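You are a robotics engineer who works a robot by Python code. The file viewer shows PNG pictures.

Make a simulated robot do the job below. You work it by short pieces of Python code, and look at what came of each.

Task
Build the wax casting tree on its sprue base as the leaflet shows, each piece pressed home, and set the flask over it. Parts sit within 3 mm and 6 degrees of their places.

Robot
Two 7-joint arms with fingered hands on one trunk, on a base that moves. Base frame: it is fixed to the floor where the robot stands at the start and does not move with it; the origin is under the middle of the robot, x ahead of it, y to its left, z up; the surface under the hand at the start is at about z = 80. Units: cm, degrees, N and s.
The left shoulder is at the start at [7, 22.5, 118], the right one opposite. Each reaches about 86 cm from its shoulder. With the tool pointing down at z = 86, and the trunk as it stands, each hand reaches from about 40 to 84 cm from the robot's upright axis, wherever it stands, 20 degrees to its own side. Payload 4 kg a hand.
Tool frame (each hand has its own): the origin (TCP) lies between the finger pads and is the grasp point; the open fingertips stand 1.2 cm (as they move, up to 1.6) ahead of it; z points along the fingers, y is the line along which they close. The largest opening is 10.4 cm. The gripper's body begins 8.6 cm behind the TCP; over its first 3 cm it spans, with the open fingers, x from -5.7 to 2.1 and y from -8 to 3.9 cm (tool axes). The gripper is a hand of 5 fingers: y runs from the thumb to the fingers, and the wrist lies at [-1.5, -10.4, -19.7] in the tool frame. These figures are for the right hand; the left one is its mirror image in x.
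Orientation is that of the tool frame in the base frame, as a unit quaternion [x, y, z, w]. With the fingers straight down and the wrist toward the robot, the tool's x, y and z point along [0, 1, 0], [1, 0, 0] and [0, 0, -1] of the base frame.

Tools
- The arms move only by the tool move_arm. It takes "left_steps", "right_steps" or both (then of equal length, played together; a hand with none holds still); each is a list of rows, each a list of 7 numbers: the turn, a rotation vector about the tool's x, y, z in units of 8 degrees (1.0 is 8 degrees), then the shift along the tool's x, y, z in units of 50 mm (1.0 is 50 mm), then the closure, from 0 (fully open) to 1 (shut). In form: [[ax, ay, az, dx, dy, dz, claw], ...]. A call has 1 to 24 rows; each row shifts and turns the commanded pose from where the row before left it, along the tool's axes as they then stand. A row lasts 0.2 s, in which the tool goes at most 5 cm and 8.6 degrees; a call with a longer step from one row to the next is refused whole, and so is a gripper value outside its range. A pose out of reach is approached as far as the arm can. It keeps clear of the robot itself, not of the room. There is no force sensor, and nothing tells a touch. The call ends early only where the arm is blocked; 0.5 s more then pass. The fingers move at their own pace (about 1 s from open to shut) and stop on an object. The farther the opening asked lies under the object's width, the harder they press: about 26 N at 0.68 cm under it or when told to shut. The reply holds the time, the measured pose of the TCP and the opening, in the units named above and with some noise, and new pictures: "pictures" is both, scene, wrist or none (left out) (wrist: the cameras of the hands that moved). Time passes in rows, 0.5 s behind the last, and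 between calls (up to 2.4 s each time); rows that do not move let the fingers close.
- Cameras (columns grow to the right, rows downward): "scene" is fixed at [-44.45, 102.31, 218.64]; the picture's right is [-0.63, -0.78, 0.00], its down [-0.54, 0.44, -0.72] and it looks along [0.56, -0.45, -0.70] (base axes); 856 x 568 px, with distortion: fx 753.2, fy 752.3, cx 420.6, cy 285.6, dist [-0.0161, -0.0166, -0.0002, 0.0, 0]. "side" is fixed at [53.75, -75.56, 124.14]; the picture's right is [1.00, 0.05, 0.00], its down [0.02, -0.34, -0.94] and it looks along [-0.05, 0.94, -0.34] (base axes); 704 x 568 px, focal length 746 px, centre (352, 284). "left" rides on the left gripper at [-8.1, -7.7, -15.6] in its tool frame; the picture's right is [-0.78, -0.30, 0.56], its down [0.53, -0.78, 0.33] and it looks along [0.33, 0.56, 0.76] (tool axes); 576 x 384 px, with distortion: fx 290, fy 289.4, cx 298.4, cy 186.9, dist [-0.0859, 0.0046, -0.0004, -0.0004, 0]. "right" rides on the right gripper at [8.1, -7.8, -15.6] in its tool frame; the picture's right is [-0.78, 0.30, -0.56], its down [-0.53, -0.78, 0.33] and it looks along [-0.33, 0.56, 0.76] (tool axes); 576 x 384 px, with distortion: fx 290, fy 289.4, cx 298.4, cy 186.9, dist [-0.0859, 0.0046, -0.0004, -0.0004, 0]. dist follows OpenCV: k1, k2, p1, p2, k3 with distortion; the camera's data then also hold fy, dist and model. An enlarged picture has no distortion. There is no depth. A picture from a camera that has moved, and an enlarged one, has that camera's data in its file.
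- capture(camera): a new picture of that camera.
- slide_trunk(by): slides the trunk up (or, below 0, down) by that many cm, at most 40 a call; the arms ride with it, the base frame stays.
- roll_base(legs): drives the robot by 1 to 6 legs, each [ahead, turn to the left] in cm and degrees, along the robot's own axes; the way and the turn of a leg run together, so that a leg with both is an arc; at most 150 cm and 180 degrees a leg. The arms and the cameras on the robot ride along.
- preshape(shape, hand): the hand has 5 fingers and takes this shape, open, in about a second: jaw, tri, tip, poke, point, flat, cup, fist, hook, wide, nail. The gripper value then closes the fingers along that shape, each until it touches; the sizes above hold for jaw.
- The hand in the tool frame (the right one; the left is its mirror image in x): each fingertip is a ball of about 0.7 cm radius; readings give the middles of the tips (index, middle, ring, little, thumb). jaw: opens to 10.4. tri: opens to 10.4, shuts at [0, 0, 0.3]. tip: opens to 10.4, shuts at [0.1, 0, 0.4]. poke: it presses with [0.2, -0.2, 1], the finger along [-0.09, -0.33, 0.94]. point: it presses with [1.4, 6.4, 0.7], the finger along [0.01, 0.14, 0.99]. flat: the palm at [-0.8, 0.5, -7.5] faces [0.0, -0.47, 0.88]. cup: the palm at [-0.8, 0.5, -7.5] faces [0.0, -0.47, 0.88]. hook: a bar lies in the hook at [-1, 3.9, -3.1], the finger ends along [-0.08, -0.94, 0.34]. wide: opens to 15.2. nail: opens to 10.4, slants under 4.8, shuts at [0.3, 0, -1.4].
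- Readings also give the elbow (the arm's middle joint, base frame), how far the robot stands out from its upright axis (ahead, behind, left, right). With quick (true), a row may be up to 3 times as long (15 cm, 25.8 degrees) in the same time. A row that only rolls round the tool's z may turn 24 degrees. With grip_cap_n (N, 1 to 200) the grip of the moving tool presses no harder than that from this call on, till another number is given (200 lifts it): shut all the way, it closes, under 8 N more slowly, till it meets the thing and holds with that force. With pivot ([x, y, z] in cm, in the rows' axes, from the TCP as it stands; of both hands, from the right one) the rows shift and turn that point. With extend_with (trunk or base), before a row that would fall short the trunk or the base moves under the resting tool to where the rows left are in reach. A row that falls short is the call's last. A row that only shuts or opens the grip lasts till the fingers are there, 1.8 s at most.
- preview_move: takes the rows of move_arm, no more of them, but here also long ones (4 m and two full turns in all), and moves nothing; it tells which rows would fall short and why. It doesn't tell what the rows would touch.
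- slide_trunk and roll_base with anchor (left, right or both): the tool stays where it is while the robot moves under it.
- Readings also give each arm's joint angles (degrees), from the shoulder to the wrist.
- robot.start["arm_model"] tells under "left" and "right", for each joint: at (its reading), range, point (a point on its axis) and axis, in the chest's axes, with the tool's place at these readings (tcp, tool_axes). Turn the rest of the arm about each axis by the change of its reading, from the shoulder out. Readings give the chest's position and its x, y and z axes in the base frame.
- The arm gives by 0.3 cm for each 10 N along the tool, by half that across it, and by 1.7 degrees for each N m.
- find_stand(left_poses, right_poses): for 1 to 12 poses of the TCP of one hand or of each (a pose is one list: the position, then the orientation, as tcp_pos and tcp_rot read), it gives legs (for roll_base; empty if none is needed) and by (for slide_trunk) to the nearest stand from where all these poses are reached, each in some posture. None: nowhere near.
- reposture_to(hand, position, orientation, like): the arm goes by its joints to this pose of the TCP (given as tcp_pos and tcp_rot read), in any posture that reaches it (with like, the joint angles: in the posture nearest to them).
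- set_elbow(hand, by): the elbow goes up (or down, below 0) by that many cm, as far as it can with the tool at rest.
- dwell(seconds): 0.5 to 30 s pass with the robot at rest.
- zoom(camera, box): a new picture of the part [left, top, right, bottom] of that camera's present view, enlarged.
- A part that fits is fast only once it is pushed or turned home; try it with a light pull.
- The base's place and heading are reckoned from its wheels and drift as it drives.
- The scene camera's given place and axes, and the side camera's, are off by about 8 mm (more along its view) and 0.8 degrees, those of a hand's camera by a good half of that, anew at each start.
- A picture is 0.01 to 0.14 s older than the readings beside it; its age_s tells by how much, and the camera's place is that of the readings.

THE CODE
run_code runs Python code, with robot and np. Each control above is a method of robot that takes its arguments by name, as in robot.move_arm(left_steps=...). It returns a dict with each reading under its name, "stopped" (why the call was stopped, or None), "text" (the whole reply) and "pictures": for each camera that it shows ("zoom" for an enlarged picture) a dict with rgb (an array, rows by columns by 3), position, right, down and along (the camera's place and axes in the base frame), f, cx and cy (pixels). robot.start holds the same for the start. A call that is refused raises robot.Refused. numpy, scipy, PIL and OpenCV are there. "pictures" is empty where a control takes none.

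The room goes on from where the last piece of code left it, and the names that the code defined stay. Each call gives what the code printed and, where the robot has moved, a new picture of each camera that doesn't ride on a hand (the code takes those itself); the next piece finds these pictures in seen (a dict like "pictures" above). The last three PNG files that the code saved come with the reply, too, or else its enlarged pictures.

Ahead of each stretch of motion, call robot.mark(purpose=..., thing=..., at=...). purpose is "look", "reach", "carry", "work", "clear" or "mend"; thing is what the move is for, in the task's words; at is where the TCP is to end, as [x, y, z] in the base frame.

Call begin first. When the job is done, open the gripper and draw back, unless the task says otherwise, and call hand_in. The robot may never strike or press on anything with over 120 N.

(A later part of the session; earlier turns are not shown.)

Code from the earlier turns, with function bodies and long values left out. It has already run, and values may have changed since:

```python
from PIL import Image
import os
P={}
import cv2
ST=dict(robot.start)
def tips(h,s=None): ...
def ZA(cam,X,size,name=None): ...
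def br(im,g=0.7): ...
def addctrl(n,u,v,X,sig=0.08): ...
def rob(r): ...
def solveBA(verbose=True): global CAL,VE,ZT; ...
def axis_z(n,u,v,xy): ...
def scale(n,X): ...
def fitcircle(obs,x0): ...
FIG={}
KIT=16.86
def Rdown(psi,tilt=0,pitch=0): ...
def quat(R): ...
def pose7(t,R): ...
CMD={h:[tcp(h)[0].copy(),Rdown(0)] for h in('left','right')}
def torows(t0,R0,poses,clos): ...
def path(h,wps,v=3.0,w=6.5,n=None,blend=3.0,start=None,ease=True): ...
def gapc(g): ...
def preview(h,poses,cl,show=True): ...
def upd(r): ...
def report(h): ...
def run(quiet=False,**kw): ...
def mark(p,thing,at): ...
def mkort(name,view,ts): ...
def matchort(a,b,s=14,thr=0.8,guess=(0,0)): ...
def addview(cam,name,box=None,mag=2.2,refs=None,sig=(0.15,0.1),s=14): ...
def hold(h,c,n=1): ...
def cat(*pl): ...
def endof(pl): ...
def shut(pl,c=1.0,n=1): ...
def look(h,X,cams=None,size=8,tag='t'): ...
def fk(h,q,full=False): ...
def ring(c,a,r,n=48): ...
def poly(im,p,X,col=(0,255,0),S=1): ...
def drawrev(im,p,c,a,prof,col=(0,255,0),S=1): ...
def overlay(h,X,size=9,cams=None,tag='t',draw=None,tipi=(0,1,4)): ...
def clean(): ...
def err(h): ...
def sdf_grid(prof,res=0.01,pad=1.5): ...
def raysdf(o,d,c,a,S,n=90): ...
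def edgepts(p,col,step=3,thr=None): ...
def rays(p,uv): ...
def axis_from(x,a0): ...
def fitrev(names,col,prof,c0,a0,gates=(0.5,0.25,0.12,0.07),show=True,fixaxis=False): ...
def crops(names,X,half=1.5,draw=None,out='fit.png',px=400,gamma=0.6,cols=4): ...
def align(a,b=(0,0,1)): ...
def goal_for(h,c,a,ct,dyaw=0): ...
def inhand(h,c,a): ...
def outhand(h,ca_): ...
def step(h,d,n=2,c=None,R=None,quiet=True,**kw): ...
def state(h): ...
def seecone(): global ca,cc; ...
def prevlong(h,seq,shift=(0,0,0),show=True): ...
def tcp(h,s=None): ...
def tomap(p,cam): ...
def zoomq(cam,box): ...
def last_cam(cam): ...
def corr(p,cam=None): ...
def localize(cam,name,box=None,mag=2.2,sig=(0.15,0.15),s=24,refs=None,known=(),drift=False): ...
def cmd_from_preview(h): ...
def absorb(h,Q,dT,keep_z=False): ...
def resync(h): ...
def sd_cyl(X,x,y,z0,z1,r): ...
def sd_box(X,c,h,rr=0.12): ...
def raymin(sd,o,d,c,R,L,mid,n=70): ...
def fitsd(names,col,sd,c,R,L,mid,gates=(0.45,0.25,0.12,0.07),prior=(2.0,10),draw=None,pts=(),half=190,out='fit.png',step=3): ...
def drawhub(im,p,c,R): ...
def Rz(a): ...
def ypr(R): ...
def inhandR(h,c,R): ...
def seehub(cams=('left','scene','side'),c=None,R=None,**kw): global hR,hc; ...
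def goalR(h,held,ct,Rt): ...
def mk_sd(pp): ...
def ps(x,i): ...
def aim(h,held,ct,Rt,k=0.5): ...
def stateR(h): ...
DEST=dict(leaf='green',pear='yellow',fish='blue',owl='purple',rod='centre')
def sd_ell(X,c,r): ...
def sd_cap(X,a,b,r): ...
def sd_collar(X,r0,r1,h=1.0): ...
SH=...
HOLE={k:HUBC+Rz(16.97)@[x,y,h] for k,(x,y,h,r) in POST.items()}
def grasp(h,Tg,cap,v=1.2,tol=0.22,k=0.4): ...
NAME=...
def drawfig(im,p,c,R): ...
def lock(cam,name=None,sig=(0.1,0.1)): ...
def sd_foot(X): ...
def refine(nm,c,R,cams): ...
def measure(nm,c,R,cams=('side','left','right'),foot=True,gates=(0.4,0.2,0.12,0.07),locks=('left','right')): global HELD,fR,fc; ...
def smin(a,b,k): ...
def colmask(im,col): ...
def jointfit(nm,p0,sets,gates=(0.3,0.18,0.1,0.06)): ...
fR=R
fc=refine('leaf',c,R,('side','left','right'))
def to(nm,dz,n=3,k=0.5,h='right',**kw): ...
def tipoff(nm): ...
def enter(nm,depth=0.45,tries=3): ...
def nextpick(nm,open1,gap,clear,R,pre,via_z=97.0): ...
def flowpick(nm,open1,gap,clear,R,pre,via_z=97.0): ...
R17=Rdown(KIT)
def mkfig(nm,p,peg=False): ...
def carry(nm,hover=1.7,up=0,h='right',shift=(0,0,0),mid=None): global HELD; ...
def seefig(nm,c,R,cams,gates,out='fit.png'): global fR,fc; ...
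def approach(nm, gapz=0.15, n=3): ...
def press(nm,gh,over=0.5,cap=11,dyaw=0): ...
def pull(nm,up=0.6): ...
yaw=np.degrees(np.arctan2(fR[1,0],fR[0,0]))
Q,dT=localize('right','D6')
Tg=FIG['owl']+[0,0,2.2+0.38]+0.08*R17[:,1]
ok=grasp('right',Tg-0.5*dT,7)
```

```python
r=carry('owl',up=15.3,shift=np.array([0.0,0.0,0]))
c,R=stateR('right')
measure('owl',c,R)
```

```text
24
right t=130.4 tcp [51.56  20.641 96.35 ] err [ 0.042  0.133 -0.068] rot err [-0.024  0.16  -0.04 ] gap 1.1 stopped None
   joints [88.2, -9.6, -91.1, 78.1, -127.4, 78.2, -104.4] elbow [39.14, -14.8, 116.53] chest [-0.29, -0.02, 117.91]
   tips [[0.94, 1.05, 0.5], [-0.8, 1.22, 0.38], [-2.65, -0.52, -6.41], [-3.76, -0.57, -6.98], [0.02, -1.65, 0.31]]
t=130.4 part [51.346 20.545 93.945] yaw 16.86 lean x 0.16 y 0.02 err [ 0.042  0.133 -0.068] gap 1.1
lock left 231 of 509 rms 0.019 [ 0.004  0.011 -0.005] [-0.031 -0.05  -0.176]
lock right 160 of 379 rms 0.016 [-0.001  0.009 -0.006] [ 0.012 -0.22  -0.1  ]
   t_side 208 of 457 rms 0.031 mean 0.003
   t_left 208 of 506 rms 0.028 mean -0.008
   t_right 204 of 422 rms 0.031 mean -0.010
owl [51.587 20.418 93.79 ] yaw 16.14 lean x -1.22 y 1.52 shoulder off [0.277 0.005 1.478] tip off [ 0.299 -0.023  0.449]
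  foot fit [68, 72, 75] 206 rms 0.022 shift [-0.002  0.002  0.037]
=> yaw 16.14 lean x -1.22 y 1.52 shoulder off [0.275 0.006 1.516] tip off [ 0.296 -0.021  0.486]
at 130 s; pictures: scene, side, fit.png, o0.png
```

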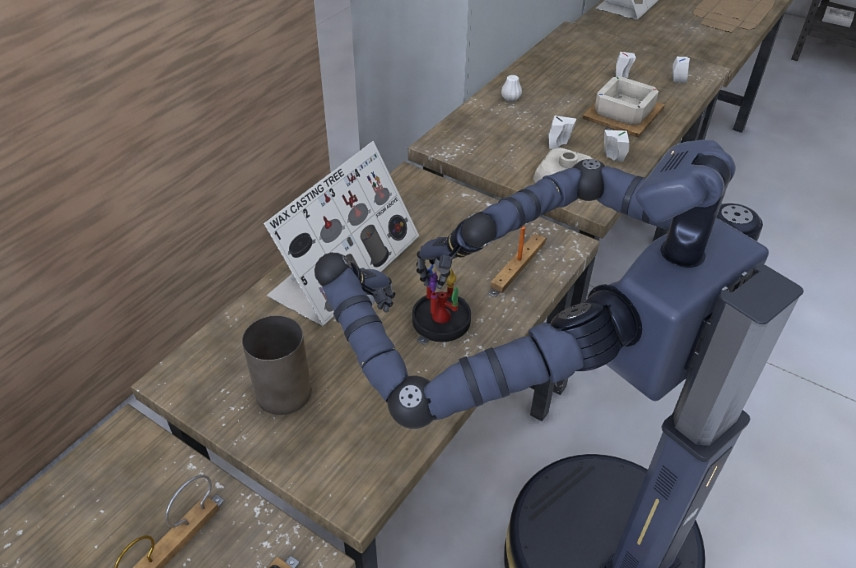

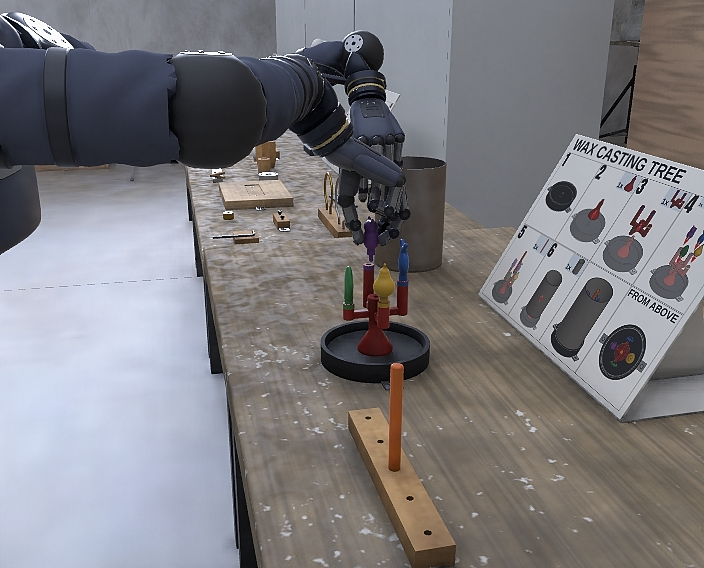

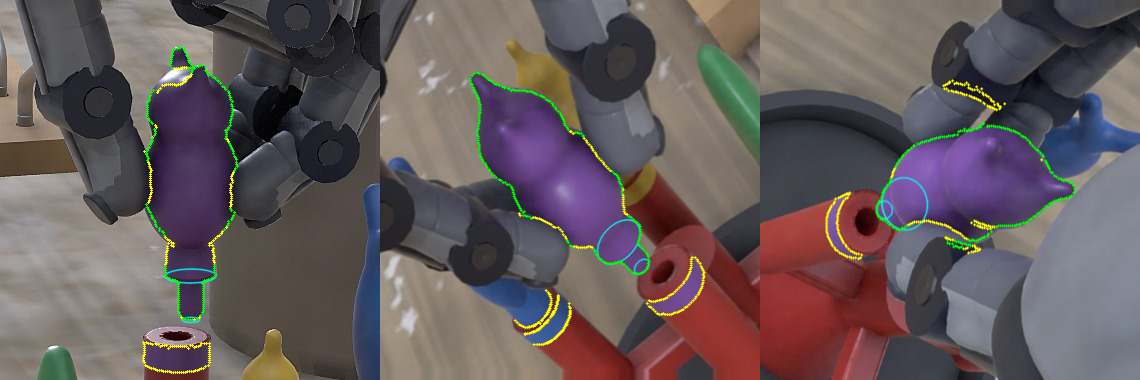

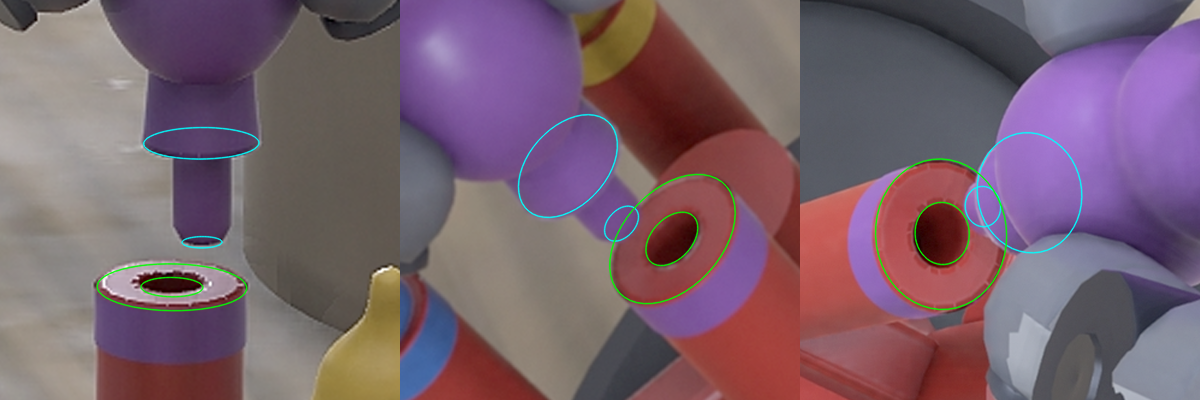

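```python
approach('owl',gapz=0.27)
print(enter('owl'))
```

```text
t=131.5 part [51.384 20.47  93.532] yaw 16.62 lean x -0.26 y -0.06 err [ 0.092  0.146 -0.127] gap 1.1
lock left 220 of 492 rms 0.019 [-0.006  0.    -0.055] [-0.02  -0.048 -0.174]
lock right 122 of 329 rms 0.013 [-0.004  0.006 -0.006] [-0.003 -0.125 -0.103]
   t_side 206 of 496 rms 0.028 mean 0.008
   t_left 208 of 507 rms 0.026 mean -0.007
   t_right 207 of 447 rms 0.028 mean -0.007
owl [51.218 20.506 93.563] yaw 16.76 lean x -0.16 y 0.06 shoulder off [-0.093  0.092  1.251] tip off [-0.09   0.091  0.221]
  foot fit [66, 76, 76] 209 rms 0.022 shift [-0.006  0.01   0.035]
=> yaw 16.76 lean x -0.16 y 0.06 shoulder off [-0.098  0.103  1.286] tip off [-0.095  0.102  0.256]
lock left 217 of 497 rms 0.018 [ 0.051  0.008 -0.006] [-0.04  -0.067 -0.135]
lock right 125 of 328 rms 0.012 [-0.014  0.027 -0.021] [-0.007 -0.104 -0.151]
   t_side 215 of 482 rms 0.029 mean 0.006
   t_left 208 of 511 rms 0.026 mean -0.007
   t_right 214 of 439 rms 0.030 mean -0.006
owl [51.283 20.332 93.392] yaw 16.77 lean x -0.14 y 0.01 shoulder off [-0.028 -0.082  1.08 ] tip off [-0.025 -0.082  0.05 ]
  foot fit [76, 76, 75] 209 rms 0.023 shift [-0.002  0.003  0.032]
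=> yaw 16.77 lean x -0.14 y 0.01 shoulder off [-0.03  -0.079  1.112] tip off [-0.028 -0.079  0.082]
lock left 218 of 492 rms 0.018 [ 0.082  0.011 -0.011] [-0.035 -0.075 -0.132]
lock right 124 of 329 rms 0.015 [-0.002 -0.008 -0.013] [ 0.015 -0.09  -0.19 ]
   t_side 222 of 519 rms 0.027 mean 0.006
   t_left 209 of 514 rms 0.025 mean -0.006
   t_right 211 of 455 rms 0.029 mean -0.007
owl [51.249 20.468 93.332] yaw 16.85 lean x -0.19 y -0.06 shoulder off [-0.062  0.054  1.02 ] tip off [-0.058  0.056 -0.01 ]
  foot fit [82, 75, 75] 210 rms 0.023 shift [-0.004 -0.008  0.008]
=> yaw 16.85 lean x -0.19 y -0.06 shoulder off [-0.066  0.047  1.028] tip off [-0.063  0.048 -0.002]
lock left 220 of 492 rms 0.019 [ 0.023 -0.001 -0.022] [-0.031 -0.06  -0.171]
lock right 126 of 333 rms 0.014 [ 0.003  0.002 -0.02 ] [-0.005 -0.043 -0.289]
   t_side 216 of 524 rms 0.030 mean 0.004
   t_left 212 of 504 rms 0.026 mean -0.007
   t_right 215 of 452 rms 0.029 mean -0.008
owl [51.293 20.484 93.453] yaw 16.90 lean x -0.11 y -0.11 shoulder off [-0.017  0.07   1.141] tip off [-0.015  0.072  0.111]
  foot fit [69, 75, 76] 211 rms 0.022 shift [-0.004 -0.004  0.03 ]
=> yaw 16.90 lean x -0.11 y -0.11 shoulder off [-0.022  0.066  1.171] tip off [-0.02   0.068  0.141]
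t=134.7 part [50.928 20.111 92.763] yaw 16.90 lean x -0.11 y -0.11 err [-0.186 -0.056 -0.04 ] gap 1.1
lock left 211 of 490 rms 0.018 [-0.007 -0.001 -0.007] [-0.014 -0.071 -0.216]
lock right 120 of 328 rms 0.012 [-0.005 -0.001 -0.014] [ 0.02  -0.088 -0.027]
   t_side 161 of 500 rms 0.037 mean 0.002
   t_left 179 of 496 rms 0.030 mean 0.003
   t_right 211 of 438 rms 0.027 mean -0.008
owl [51.13 20.49 92.86] yaw 16.97 lean x 2.53 y -3.85 shoulder off [-0.181  0.076  0.548] tip off [-0.226  0.146 -0.479]
  foot fit [45, 69, 84] 129 rms 0.021 shift [ 0.137 -0.1    0.013]
=> yaw 16.97 lean x 2.53 y -3.85 shoulder off [-0.044 -0.024  0.561] tip off [-0.089  0.045 -0.466]
True
at 135 s; pictures: scene, side, fit.png, o0.png
```

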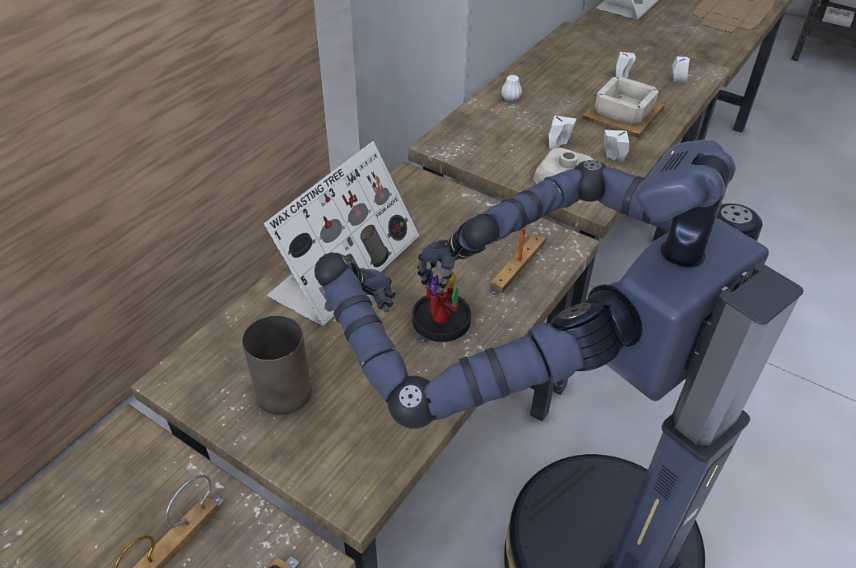

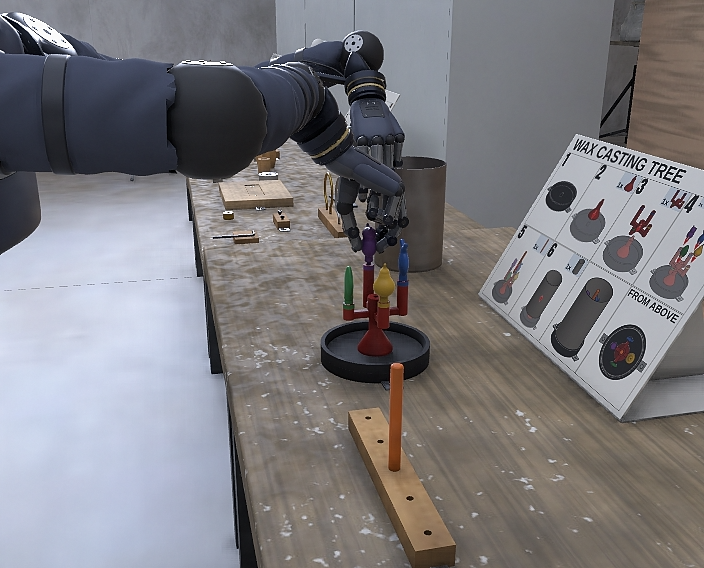

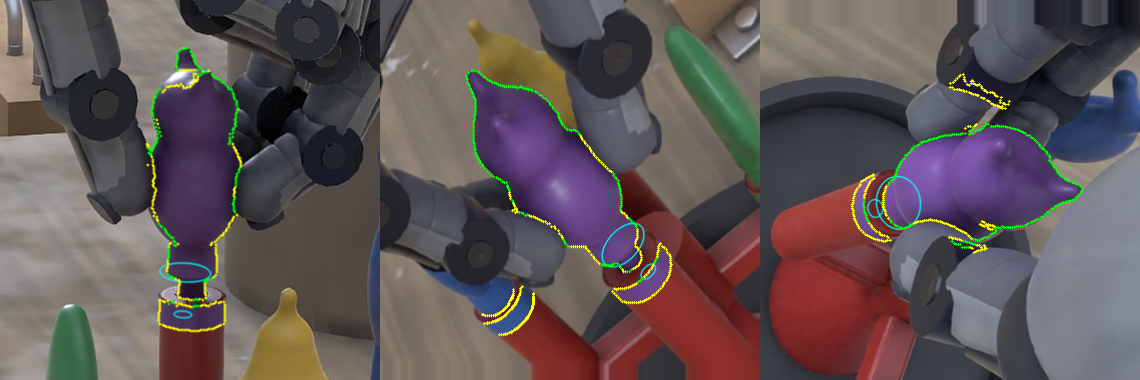

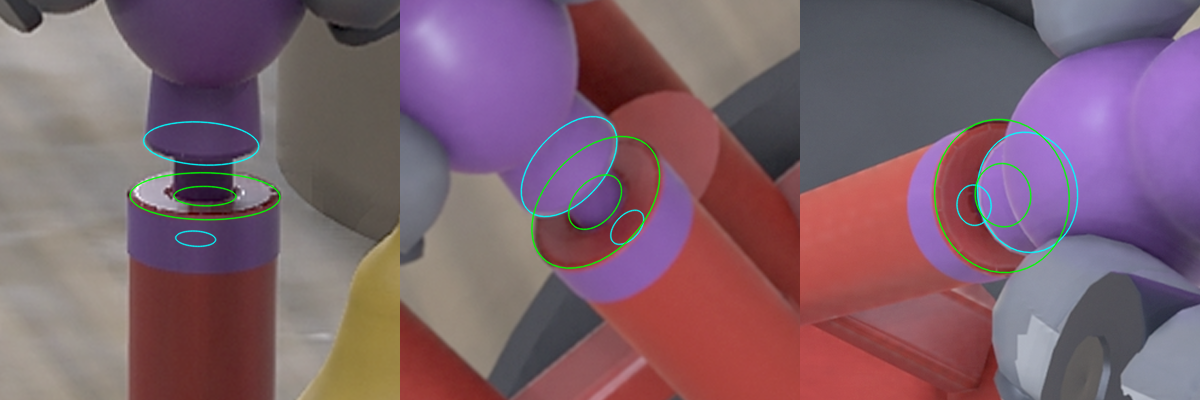

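```python
measure('owl',HOLE['purple']+[0,0,0.55],Rz(16.9),gates=(0.25,0.12,0.07))
os.replace('fit.png','fit0.png')
yaw=np.degrees(np.arctan2(fR[1,0],fR[0,0]))
if np.linalg.norm(tipoff('owl')[:2])<0.1:
    press('owl',2.1,cap=10,dyaw=float(np.clip(16.9-yaw,-3,3)))
    yaw=np.degrees(np.arctan2(fR[1,0],fR[0,0]))
    if abs((fc-HOLE['purple'])[2])<0.1 and abs(yaw-16.9)<3.5:
        pull('owl',0.65)
```

```text
lock left 208 of 488 rms 0.017 [-0.013  0.003 -0.02 ] [-0.005 -0.065 -0.218]
lock right 122 of 327 rms 0.015 [-0.007 -0.001 -0.011] [ 0.017 -0.087 -0.017]
   t_side 207 of 481 rms 0.030 mean 0.011
   t_left 207 of 510 rms 0.025 mean -0.002
   t_right 209 of 454 rms 0.030 mean -0.006
owl [51.29  20.406 92.868] yaw 17.18 lean x 0.23 y -2.43 shoulder off [-0.021 -0.008  0.556] tip off [-0.025  0.036 -0.473]
  foot fit [63, 77, 74] 165 rms 0.022 shift [-0.005 -0.02   0.003]
=> yaw 17.18 lean x 0.23 y -2.43 shoulder off [-0.025 -0.028  0.559] tip off [-0.029  0.016 -0.47 ]
t=136.3 part [51.472 20.603 92.201] yaw 17.08 lean x 0.09 y -2.61 err [-0.02   0.049  0.349] gap 1.14
[[0.86, 1.07, 0.46], [-0.84, 1.24, 0.42], [-2.51, -0.47, -6.54], [-3.71, -0.52, -7.03], [0.04, -1.52, 0.28]]
lock left 199 of 467 rms 0.019 [-0.004 -0.027  0.018] [ 0.136 -0.224 -0.218]
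lock right 107 of 315 rms 0.011 [ 0.003 -0.008 -0.156] [ 0.028 -0.078 -0.161]
   t_side 197 of 465 rms 0.034 mean 0.009
   t_left 204 of 460 rms 0.032 mean -0.005
   t_right 201 of 435 rms 0.028 mean -0.005
owl [51.289 20.564 92.28 ] yaw 17.61 lean x 0.23 y -1.83 shoulder off [-0.022  0.151 -0.032] tip off [-0.026  0.184 -1.062]
=> yaw 17.61 lean x 0.23 y -1.83 shoulder off [-0.022  0.151 -0.032] tip off [-0.026  0.184 -1.062]
t=137.9 part [51.296 20.595 92.62 ] yaw 17.62 lean x 0.53 y -1.62 err [-0.     0.089 -0.31 ] gap 0.89
hand rose 0.29999999999999716
lock left 200 of 459 rms 0.019 [-0.036  0.003 -0.005] [-0.131 -0.169 -0.022]
lock right 109 of 319 rms 0.012 [-0.013  0.    -0.006] [ 0.006 -0.12  -0.138]
   t_side 186 of 477 rms 0.036 mean 0.009
   t_left 217 of 476 rms 0.031 mean -0.003
   t_right 188 of 415 rms 0.026 mean -0.002
owl [51.279 20.548 92.288] yaw 17.01 lean x 0.53 y -2.13 shoulder off [-0.032  0.134 -0.024] tip off [-0.042  0.173 -1.053]
=> yaw 17.01 lean x 0.53 y -2.13 shoulder off [-0.032  0.134 -0.024] tip off [-0.042  0.173 -1.053]
at 138 s; pictures: scene, side, fit0.png, fit.png, o0.png
```

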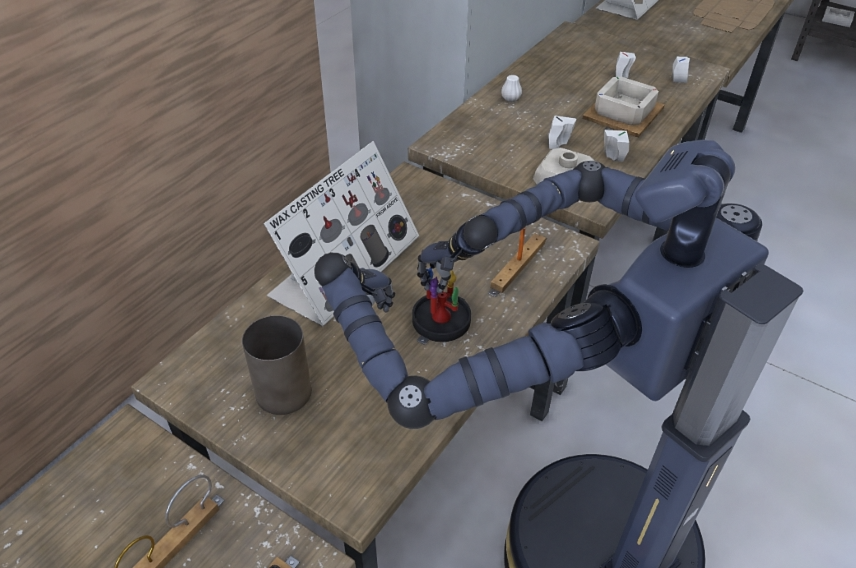

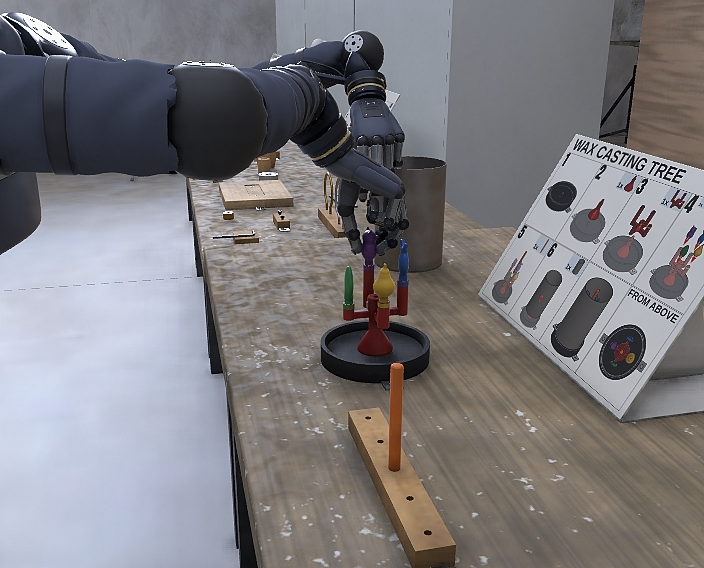

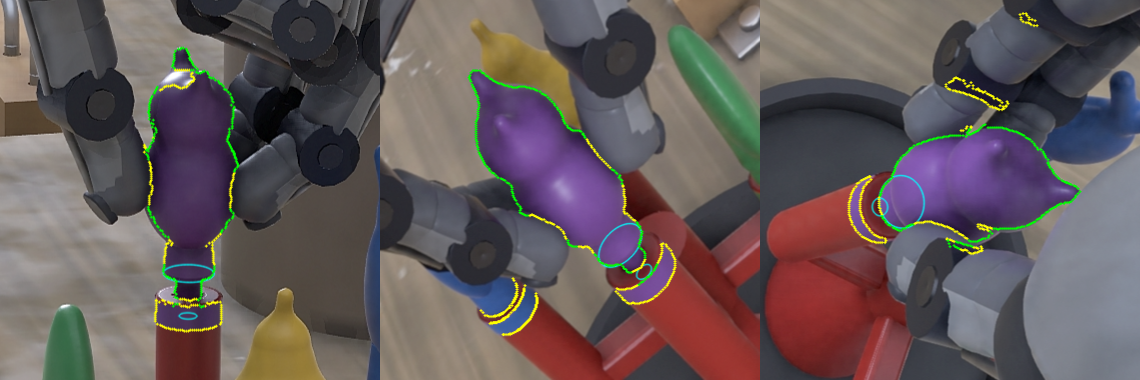

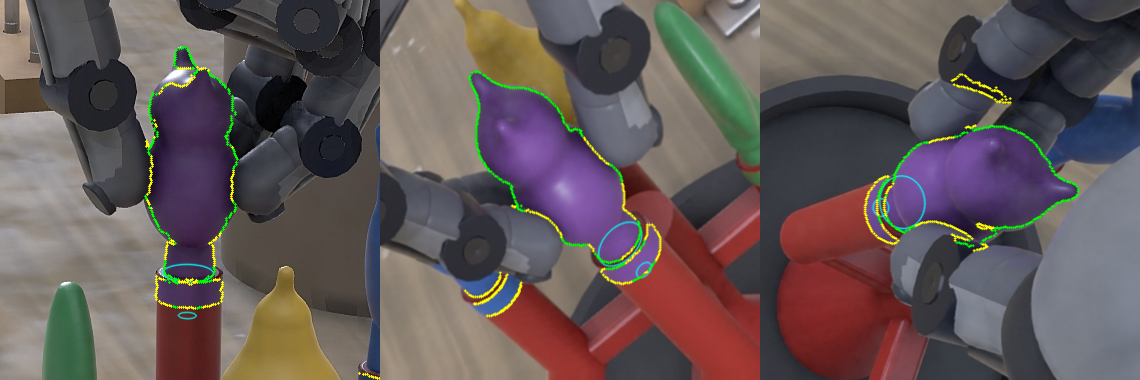

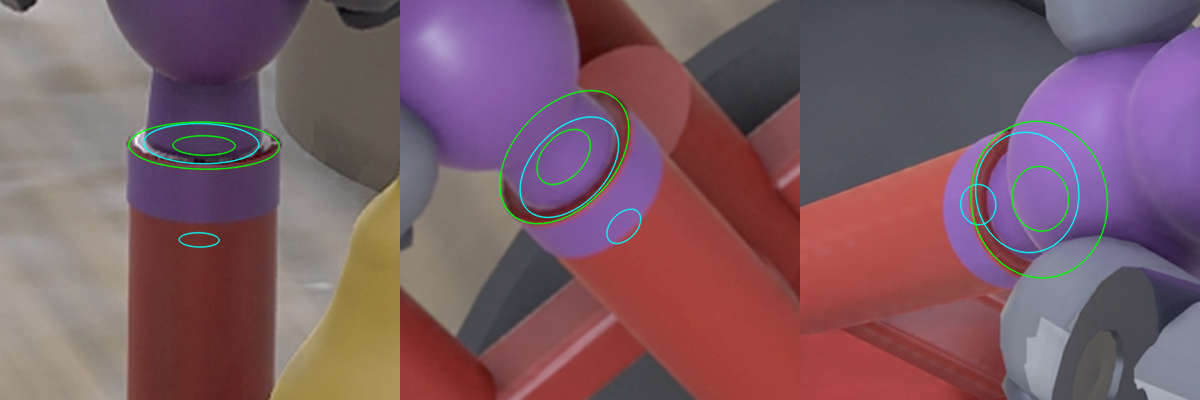

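```python
SH['owl'][1]=0.5
FIG['rod']=np.array([54.955,-12.57,82.215])
r=flowpick('rod',3.3,2.6,3.6,R17,12.9,via_z=99.0)
Q,dT=localize('right','D7')
for cam in ('side','scene','right'):ZA(cam,FIG['rod']+[0,0,5.5],14,'f2_rod_'+cam)
c,R=fitsd(['f2_rod_side','f2_rod_scene','f2_rod_right'],'orange',mkfig('rod',SH['rod']),FIG['rod'],Rz(KIT),6.5,[0,0,5.5],gates=(0.2,0.07),half=280);print(c,ypr(R),SH['rod'])
top=c+10.2*R[:,2];print(top)
Tg=top+[0,0,0.38]+0.1*R17[:,1]
ok=grasp('right',Tg-0.5*dT,6,v=0.9,tol=0.18)
if ok:
    for cam in ('side','right'):ZA(cam,top,8,'g_'+cam)
    Image.fromarray(br(P['g_side']['rgb'])).save('o_side.png');Image.fromarray(br(P['g_right']['rgb'])).save('o_right.png')
```

```text
20
right t=142.9 tcp [ 54.919 -12.599  95.05 ] err [-0.036 -0.029 -0.065] rot err [-0.024  0.16   0.05 ] gap 2.53 stopped None
   joints [84.7, 46.3, -88.7, 112.6, -124.4, 66.4, -123.5] elbow [31.61, -44.79, 115.57] chest [-0.13, -0.11, 117.73]
   tips [[0.82, 2.0, 0.47], [-0.93, 2.02, 0.39], [-2.59, -0.67, -5.57], [-3.62, -0.76, -6.15], [0.01, -2.09, 0.36]]
D7 287 matches, rot [-0.116  0.01  -0.128] TCP shift [-0.028  0.023  0.11 ] med res 0.003
   f2_rod_side 286 of 346 rms 0.013 mean 0.007
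   f2_rod_scene 145 of 205 rms 0.013 mean 0.000
   f2_rod_right 111 of 122 rms 0.015 mean -0.007
[ 54.959 -12.57   82.196] yaw 16.84 lean x 0.02 y 0.01 [ 0.575 11.208]
[ 54.962 -12.568  92.396]
miss [-0.003  0.031 -0.061] tool [0.03  0.006 0.061]
right t=145.3 tcp [ 55.069 -12.519  92.71 ] err [-0.017  0.019 -0.037] rot err [-0.184  0.137  0.05 ] gap 0.08 stopped None
   joints [82.1, 45.7, -89.9, 111.6, -127.6, 64.6, -122.5] elbow [31.8, -44.63, 114.56] chest [-0.12, -0.1, 117.73]
   tips [[0.9, 0.58, 0.45], [-0.91, 0.95, 0.39], [-2.48, -0.7, -5.67], [-3.58, -0.78, -6.35], [0.01, -1.0, 0.31]]
at 145 s; pictures: scene, side, fit.png, o_side.png, o_right.png
```

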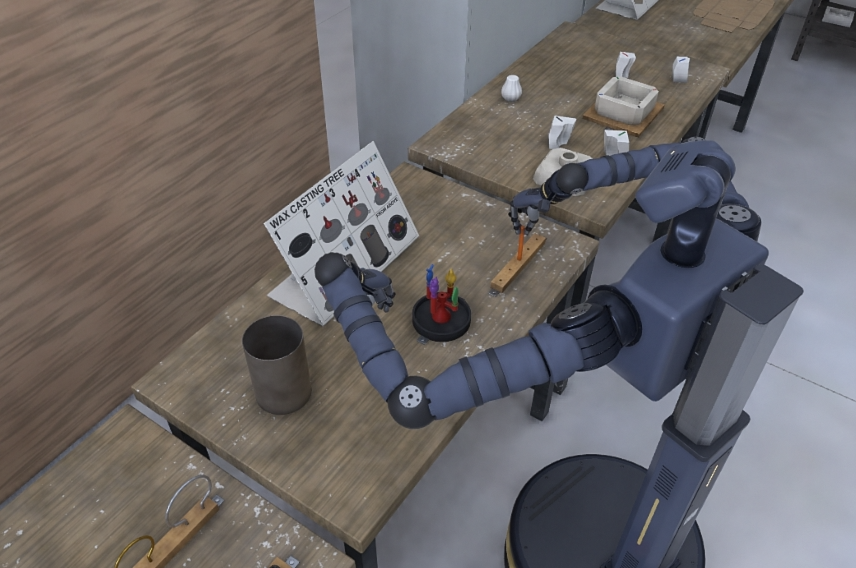

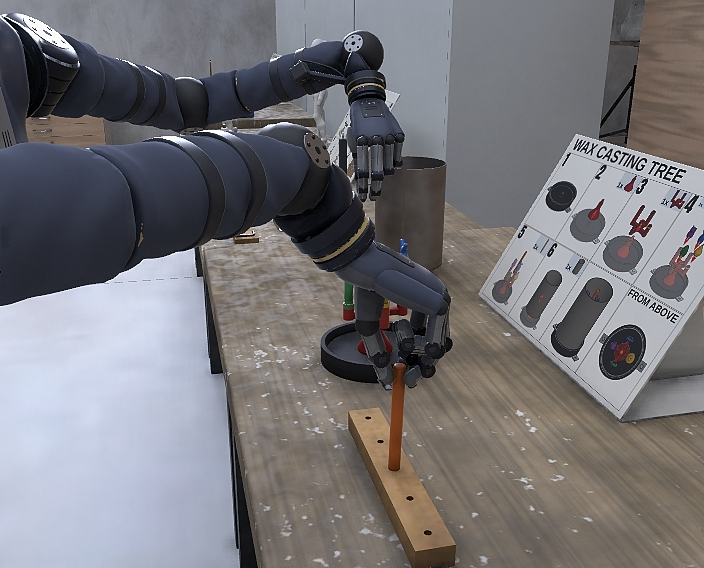

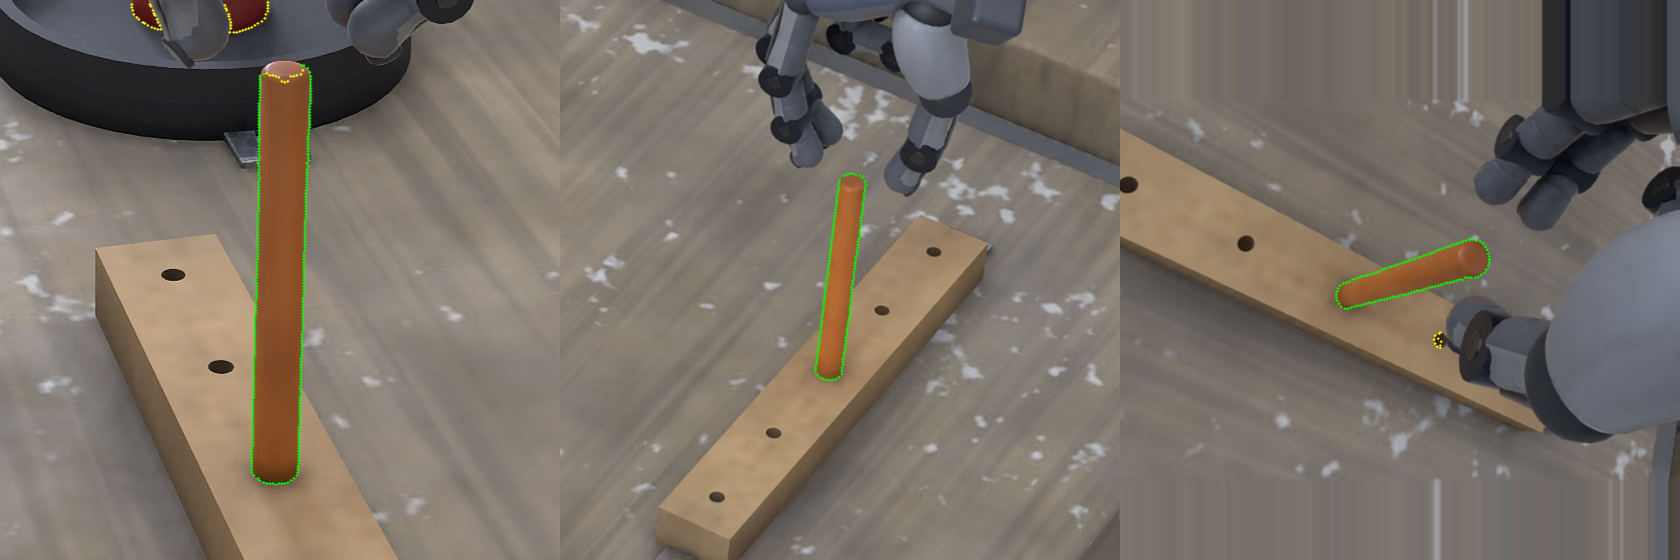

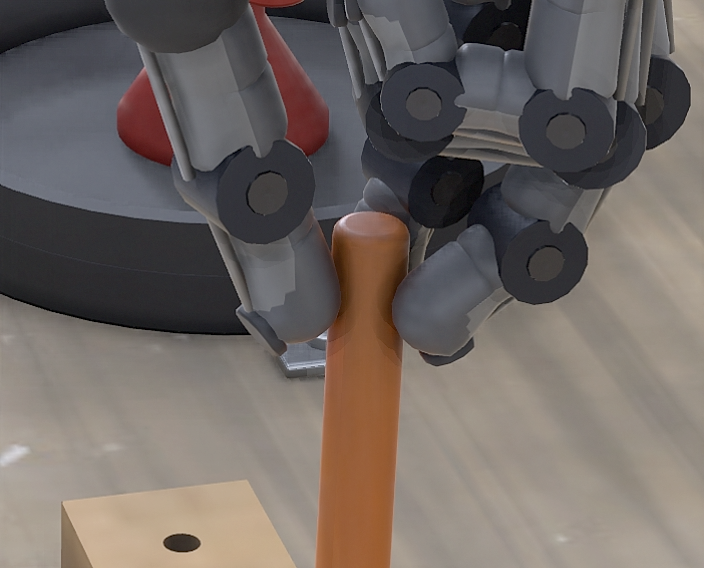

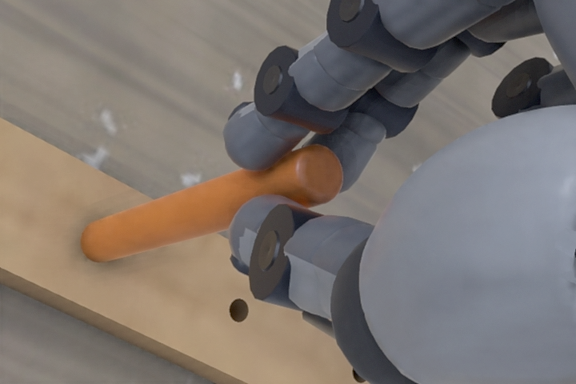

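```python
HELD=inhandR('right',c+[0,0,0],Rz(KIT))
mark('carry',NAME['rod'],HOLE['centre']+[0,0,10.55])
run(right=path('right',[(CMD['right'][0]+[0,0,3.5],None,None)],v=0.9))
c,R=stateR('right')
for cam in ('side','scene','right'):ZA(cam,c+[0,0,5],14,'t_'+cam)
fc,fR=fitsd(['t_side','t_scene','t_right'],'orange',mkfig('rod',SH['rod'],True),c,R,7,[0,0,5],gates=(1.0,0.5,0.25,0.12,0.07),half=280,draw=drawfig)
fR=align(R[:,2],fR[:,2])@R;print(fc,ypr(fR));HELD=inhandR('right',fc,fR)
```

```text
right t=146.7 tcp [ 55.259 -12.49   96.29 ] err [0.173 0.049 0.043] rot err [-0.184  0.137  0.05 ] gap 0.12 stopped None
   joints [85.7, 45.9, -87.7, 112.0, -122.7, 67.6, -124.4] elbow [31.55, -44.59, 115.98] chest [-0.12, -0.1, 117.73]
   tips [[1.0, 0.41, 0.44], [-0.91, 0.95, 0.39], [-2.47, -0.59, -6.15], [-3.59, -0.68, -6.81], [0.01, -1.0, 0.31]]
t=146.7 part [ 55.149 -12.541  85.776] yaw 16.86 lean x -0.00 y 0.00 err [0.173 0.049 0.043] gap 0.12
   t_side 278 of 472 rms 0.019 mean 0.002
   t_scene 131 of 186 rms 0.019 mean -0.007
   t_right 61 of 123 rms 0.039 mean 0.002
[ 55.09  -12.69   85.875] yaw 16.85 lean x 1.27 y 0.87
at 147 s; pictures: scene, side, fit.png
```

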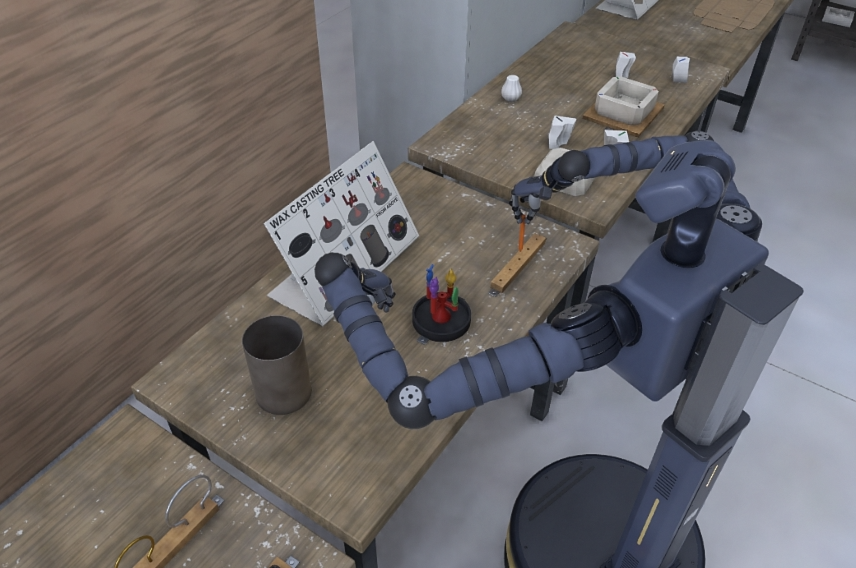

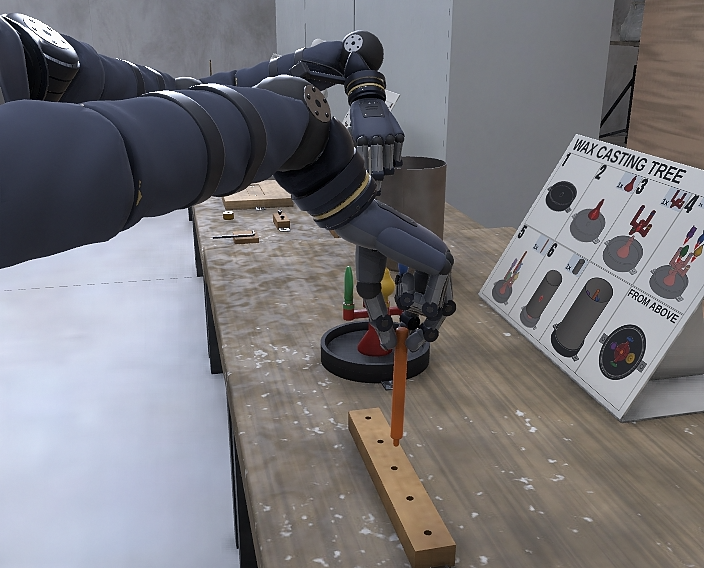

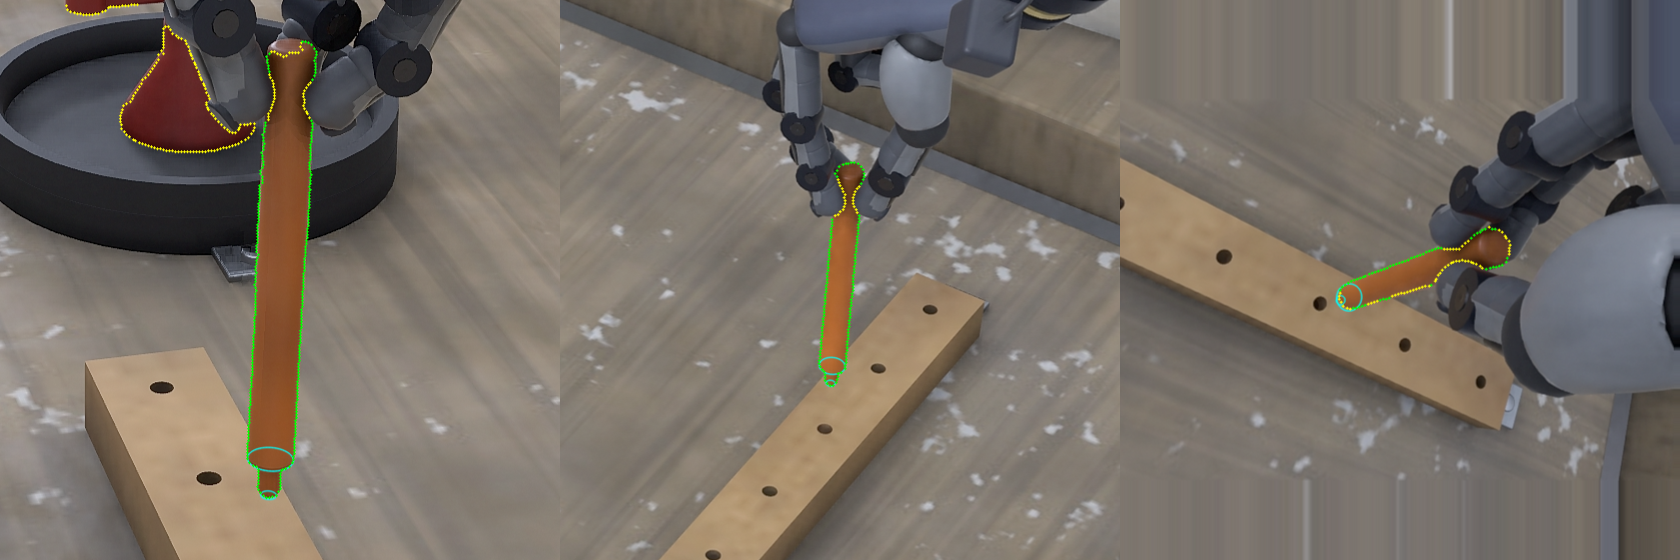

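```python
T,R=goalR('right',HELD,HOLE['centre']+[0,0,1.7],Rz(16.9));t0=CMD['right'][0];zt=T[2]+6.6
pl=path('right',[(t0+0.3*(T-t0)*[1,1,0]+[0,0,zt-2-t0[2]],R,None),(t0+0.6*(T-t0)*[1,1,0]+[0,0,zt-t0[2]],R,None),([T[0],T[1],zt],R,None),(T,R,None)],v=2.4,blend=1.2)
if len(pl[0])>23:pl=path('right',[(t0+0.3*(T-t0)*[1,1,0]+[0,0,zt-2-t0[2]],R,None),(t0+0.6*(T-t0)*[1,1,0]+[0,0,zt-t0[2]],R,None),([T[0],T[1],zt],R,None),(T,R,None)],v=2.4,blend=1.2,n=23)
pl=cat(pl,([pl[0][-1]],[1.0]));print(len(pl[0]))
for t,Rr in pl[0][10:]:print((t+Rr@HELD[0]-[0,0,1.03]).round(1),end=' ')
r=preview('right',*pl)
def colmask(im,col,_c=colmask):
    if col=='orange':
        f=cv2.GaussianBlur(im.astype(np.float32),(0,0),0.8)+4;r,g,b=f[...,0],f[...,1],f[...,2];s=r+g+b
        return np.minimum((r-b)/s-0.22,np.minimum((g-b)/s-0.05,(r-g)/s-0.10)*1.5)+0.1,0.1
    return _c(im,col)
if 'every row is in reach' in r['text']:
    r=run(right=pl);c,R=stateR('right')
    measure('rod',c,R,cams=('side','left','right','scene'),gates=(0.6,0.3,0.15,0.07))
```

```text
23
[53.7  3.3 95.9] [53.5  5.4 96.2] [53.3  7.6 96.3] [53.1  9.7 96.3] [52.9 11.9 96.3] [52.7 14.  96.3] [52.5 16.1 96.2] [52.4 16.9 94.9] [52.4 16.9 92.9] [52.4 16.9 91.3] [52.4 16.9 90.2] [52.4 16.9 89.7] [52.4 16.9 89.7] every row is in reach
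right fingertips at the last pose, as now bent (base frame): [[52.5, 18.2, 100.7], [53.5, 16.5, 100.7], [52.3, 14.5, 107.2], [52.5, 13.4, 107.8], [51.3, 16.8, 100.7]]
right t=151.7 tcp [ 52.42   17.319 100.93 ] err [ 0.094  0.392 -0.2  ] rot err [-0.013 -0.081 -0.04 ] gap 0.12 stopped None
   joints [94.7, -3.1, -91.0, 85.2, -122.1, 78.0, -103.7] elbow [39.9, -18.11, 120.72] chest [-0.09, 0.02, 118.06]
   tips [[0.87, 0.51, 0.51], [-0.86, 0.95, 0.37], [-2.43, -0.51, -6.4], [-3.7, -0.58, -6.83], [0.09, -0.99, 0.37]]
t=151.7 part [52.497 17.274 90.512] yaw 16.86 lean x -0.08 y 0.01 err [ 0.094  0.392 -0.2  ] gap 0.12
lock left 216 of 571 rms 0.018 [-0.029  0.009 -0.087] [-0.09  -0.147  0.   ]
lock right 213 of 697 rms 0.018 [-0.008  0.004 -0.019] [-0.042 -0.092 -0.173]
   t_side 398 of 849 rms 0.024 mean 0.010
   t_left 116 of 299 rms 0.024 mean -0.000
   t_right 133 of 277 rms 0.028 mean 0.004
   t_scene 186 of 461 rms 0.020 mean -0.004
rod [52.359 16.942 90.465] yaw 16.73 lean x 0.52 y 1.05 shoulder off [-0.028  0.058  1.453] tip off [-0.038  0.039  0.423]
  foot fit [64, 11, 54, 27] 122 rms 0.024 shift [ 0.036 -0.057  0.168]
=> yaw 16.85 lean x 0.52 y 1.05 shoulder off [0.007 0.001 1.621] tip off [-0.002 -0.018  0.592]
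at 152 s; pictures: scene, side, o0.png
```

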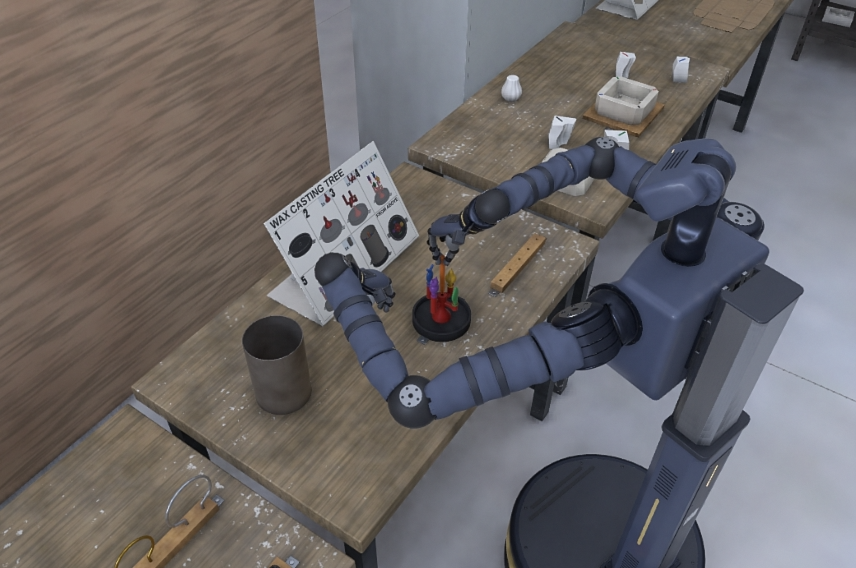

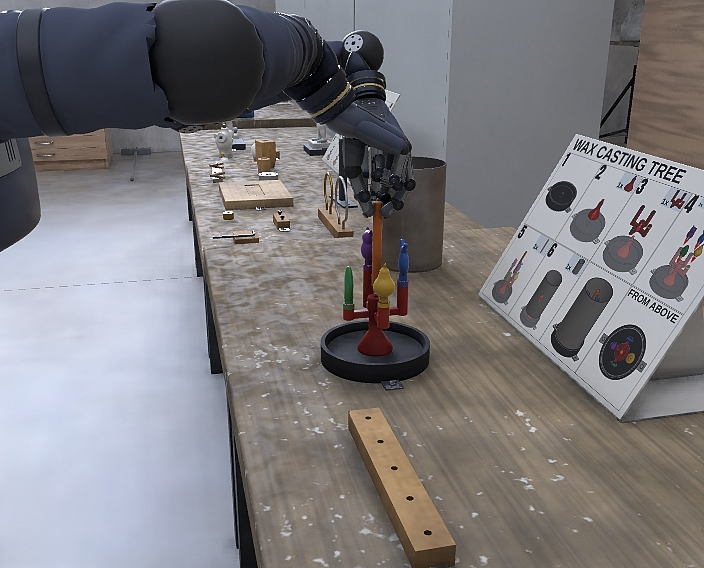

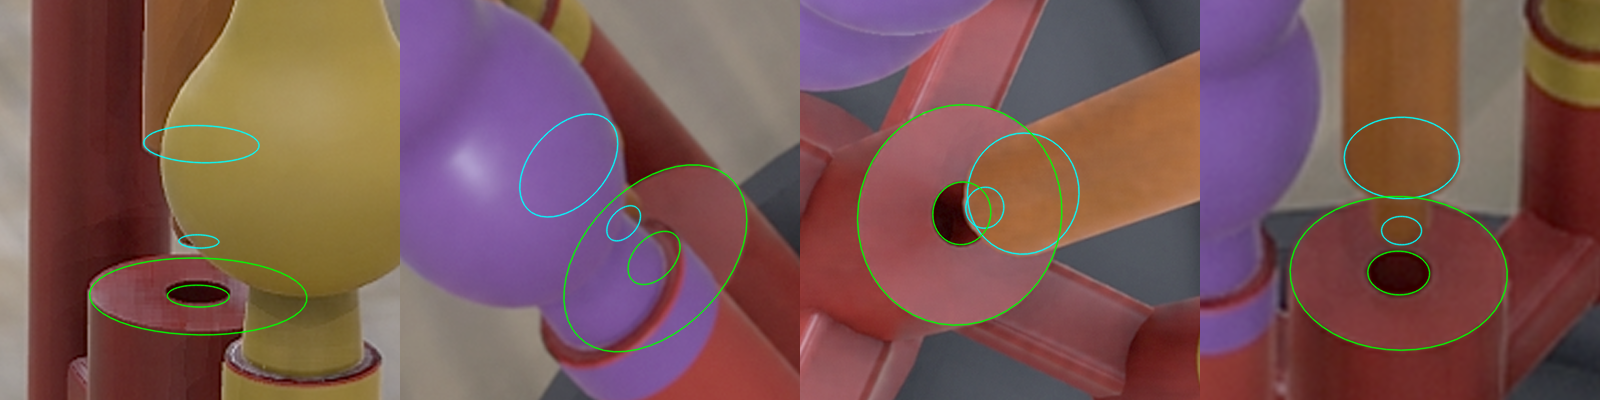

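```python
RC=('side','left','right','scene')
step('right',[-0.03,0.25,-0.5],n=3);c,R=stateR('right')
measure('rod',c,R,cams=RC,gates=(0.4,0.2,0.12,0.07))
```

```text
t=152.5 part [52.265 16.955 90.264] yaw 16.85 lean x 0.52 y 1.05 err [-0.006  0.212 -0.07 ] gap 0.12
lock left 221 of 576 rms 0.019 [-0.002  0.004 -0.018] [-0.113 -0.168  0.003]
lock right 215 of 701 rms 0.017 [-0.003 -0.347 -0.1  ] [ 0.018 -0.031 -0.064]
   t_side 376 of 868 rms 0.021 mean 0.010
   t_left 114 of 300 rms 0.020 mean -0.001
   t_right 135 of 297 rms 0.031 mean 0.000
   t_scene 196 of 454 rms 0.017 mean -0.004
rod [52.357 17.005 90.073] yaw 16.59 lean x 0.54 y 0.99 shoulder off [-0.031  0.12   1.061] tip off [-0.041  0.103  0.031]
  foot fit [57, 25, 56, 27] 135 rms 0.025 shift [ 0.032 -0.037  0.1  ]
=> yaw 16.85 lean x 0.54 y 0.99 shoulder off [0.001 0.084 1.161] tip off [-0.009  0.066  0.131]
at 153 s; pictures: scene, side, o0.png
```

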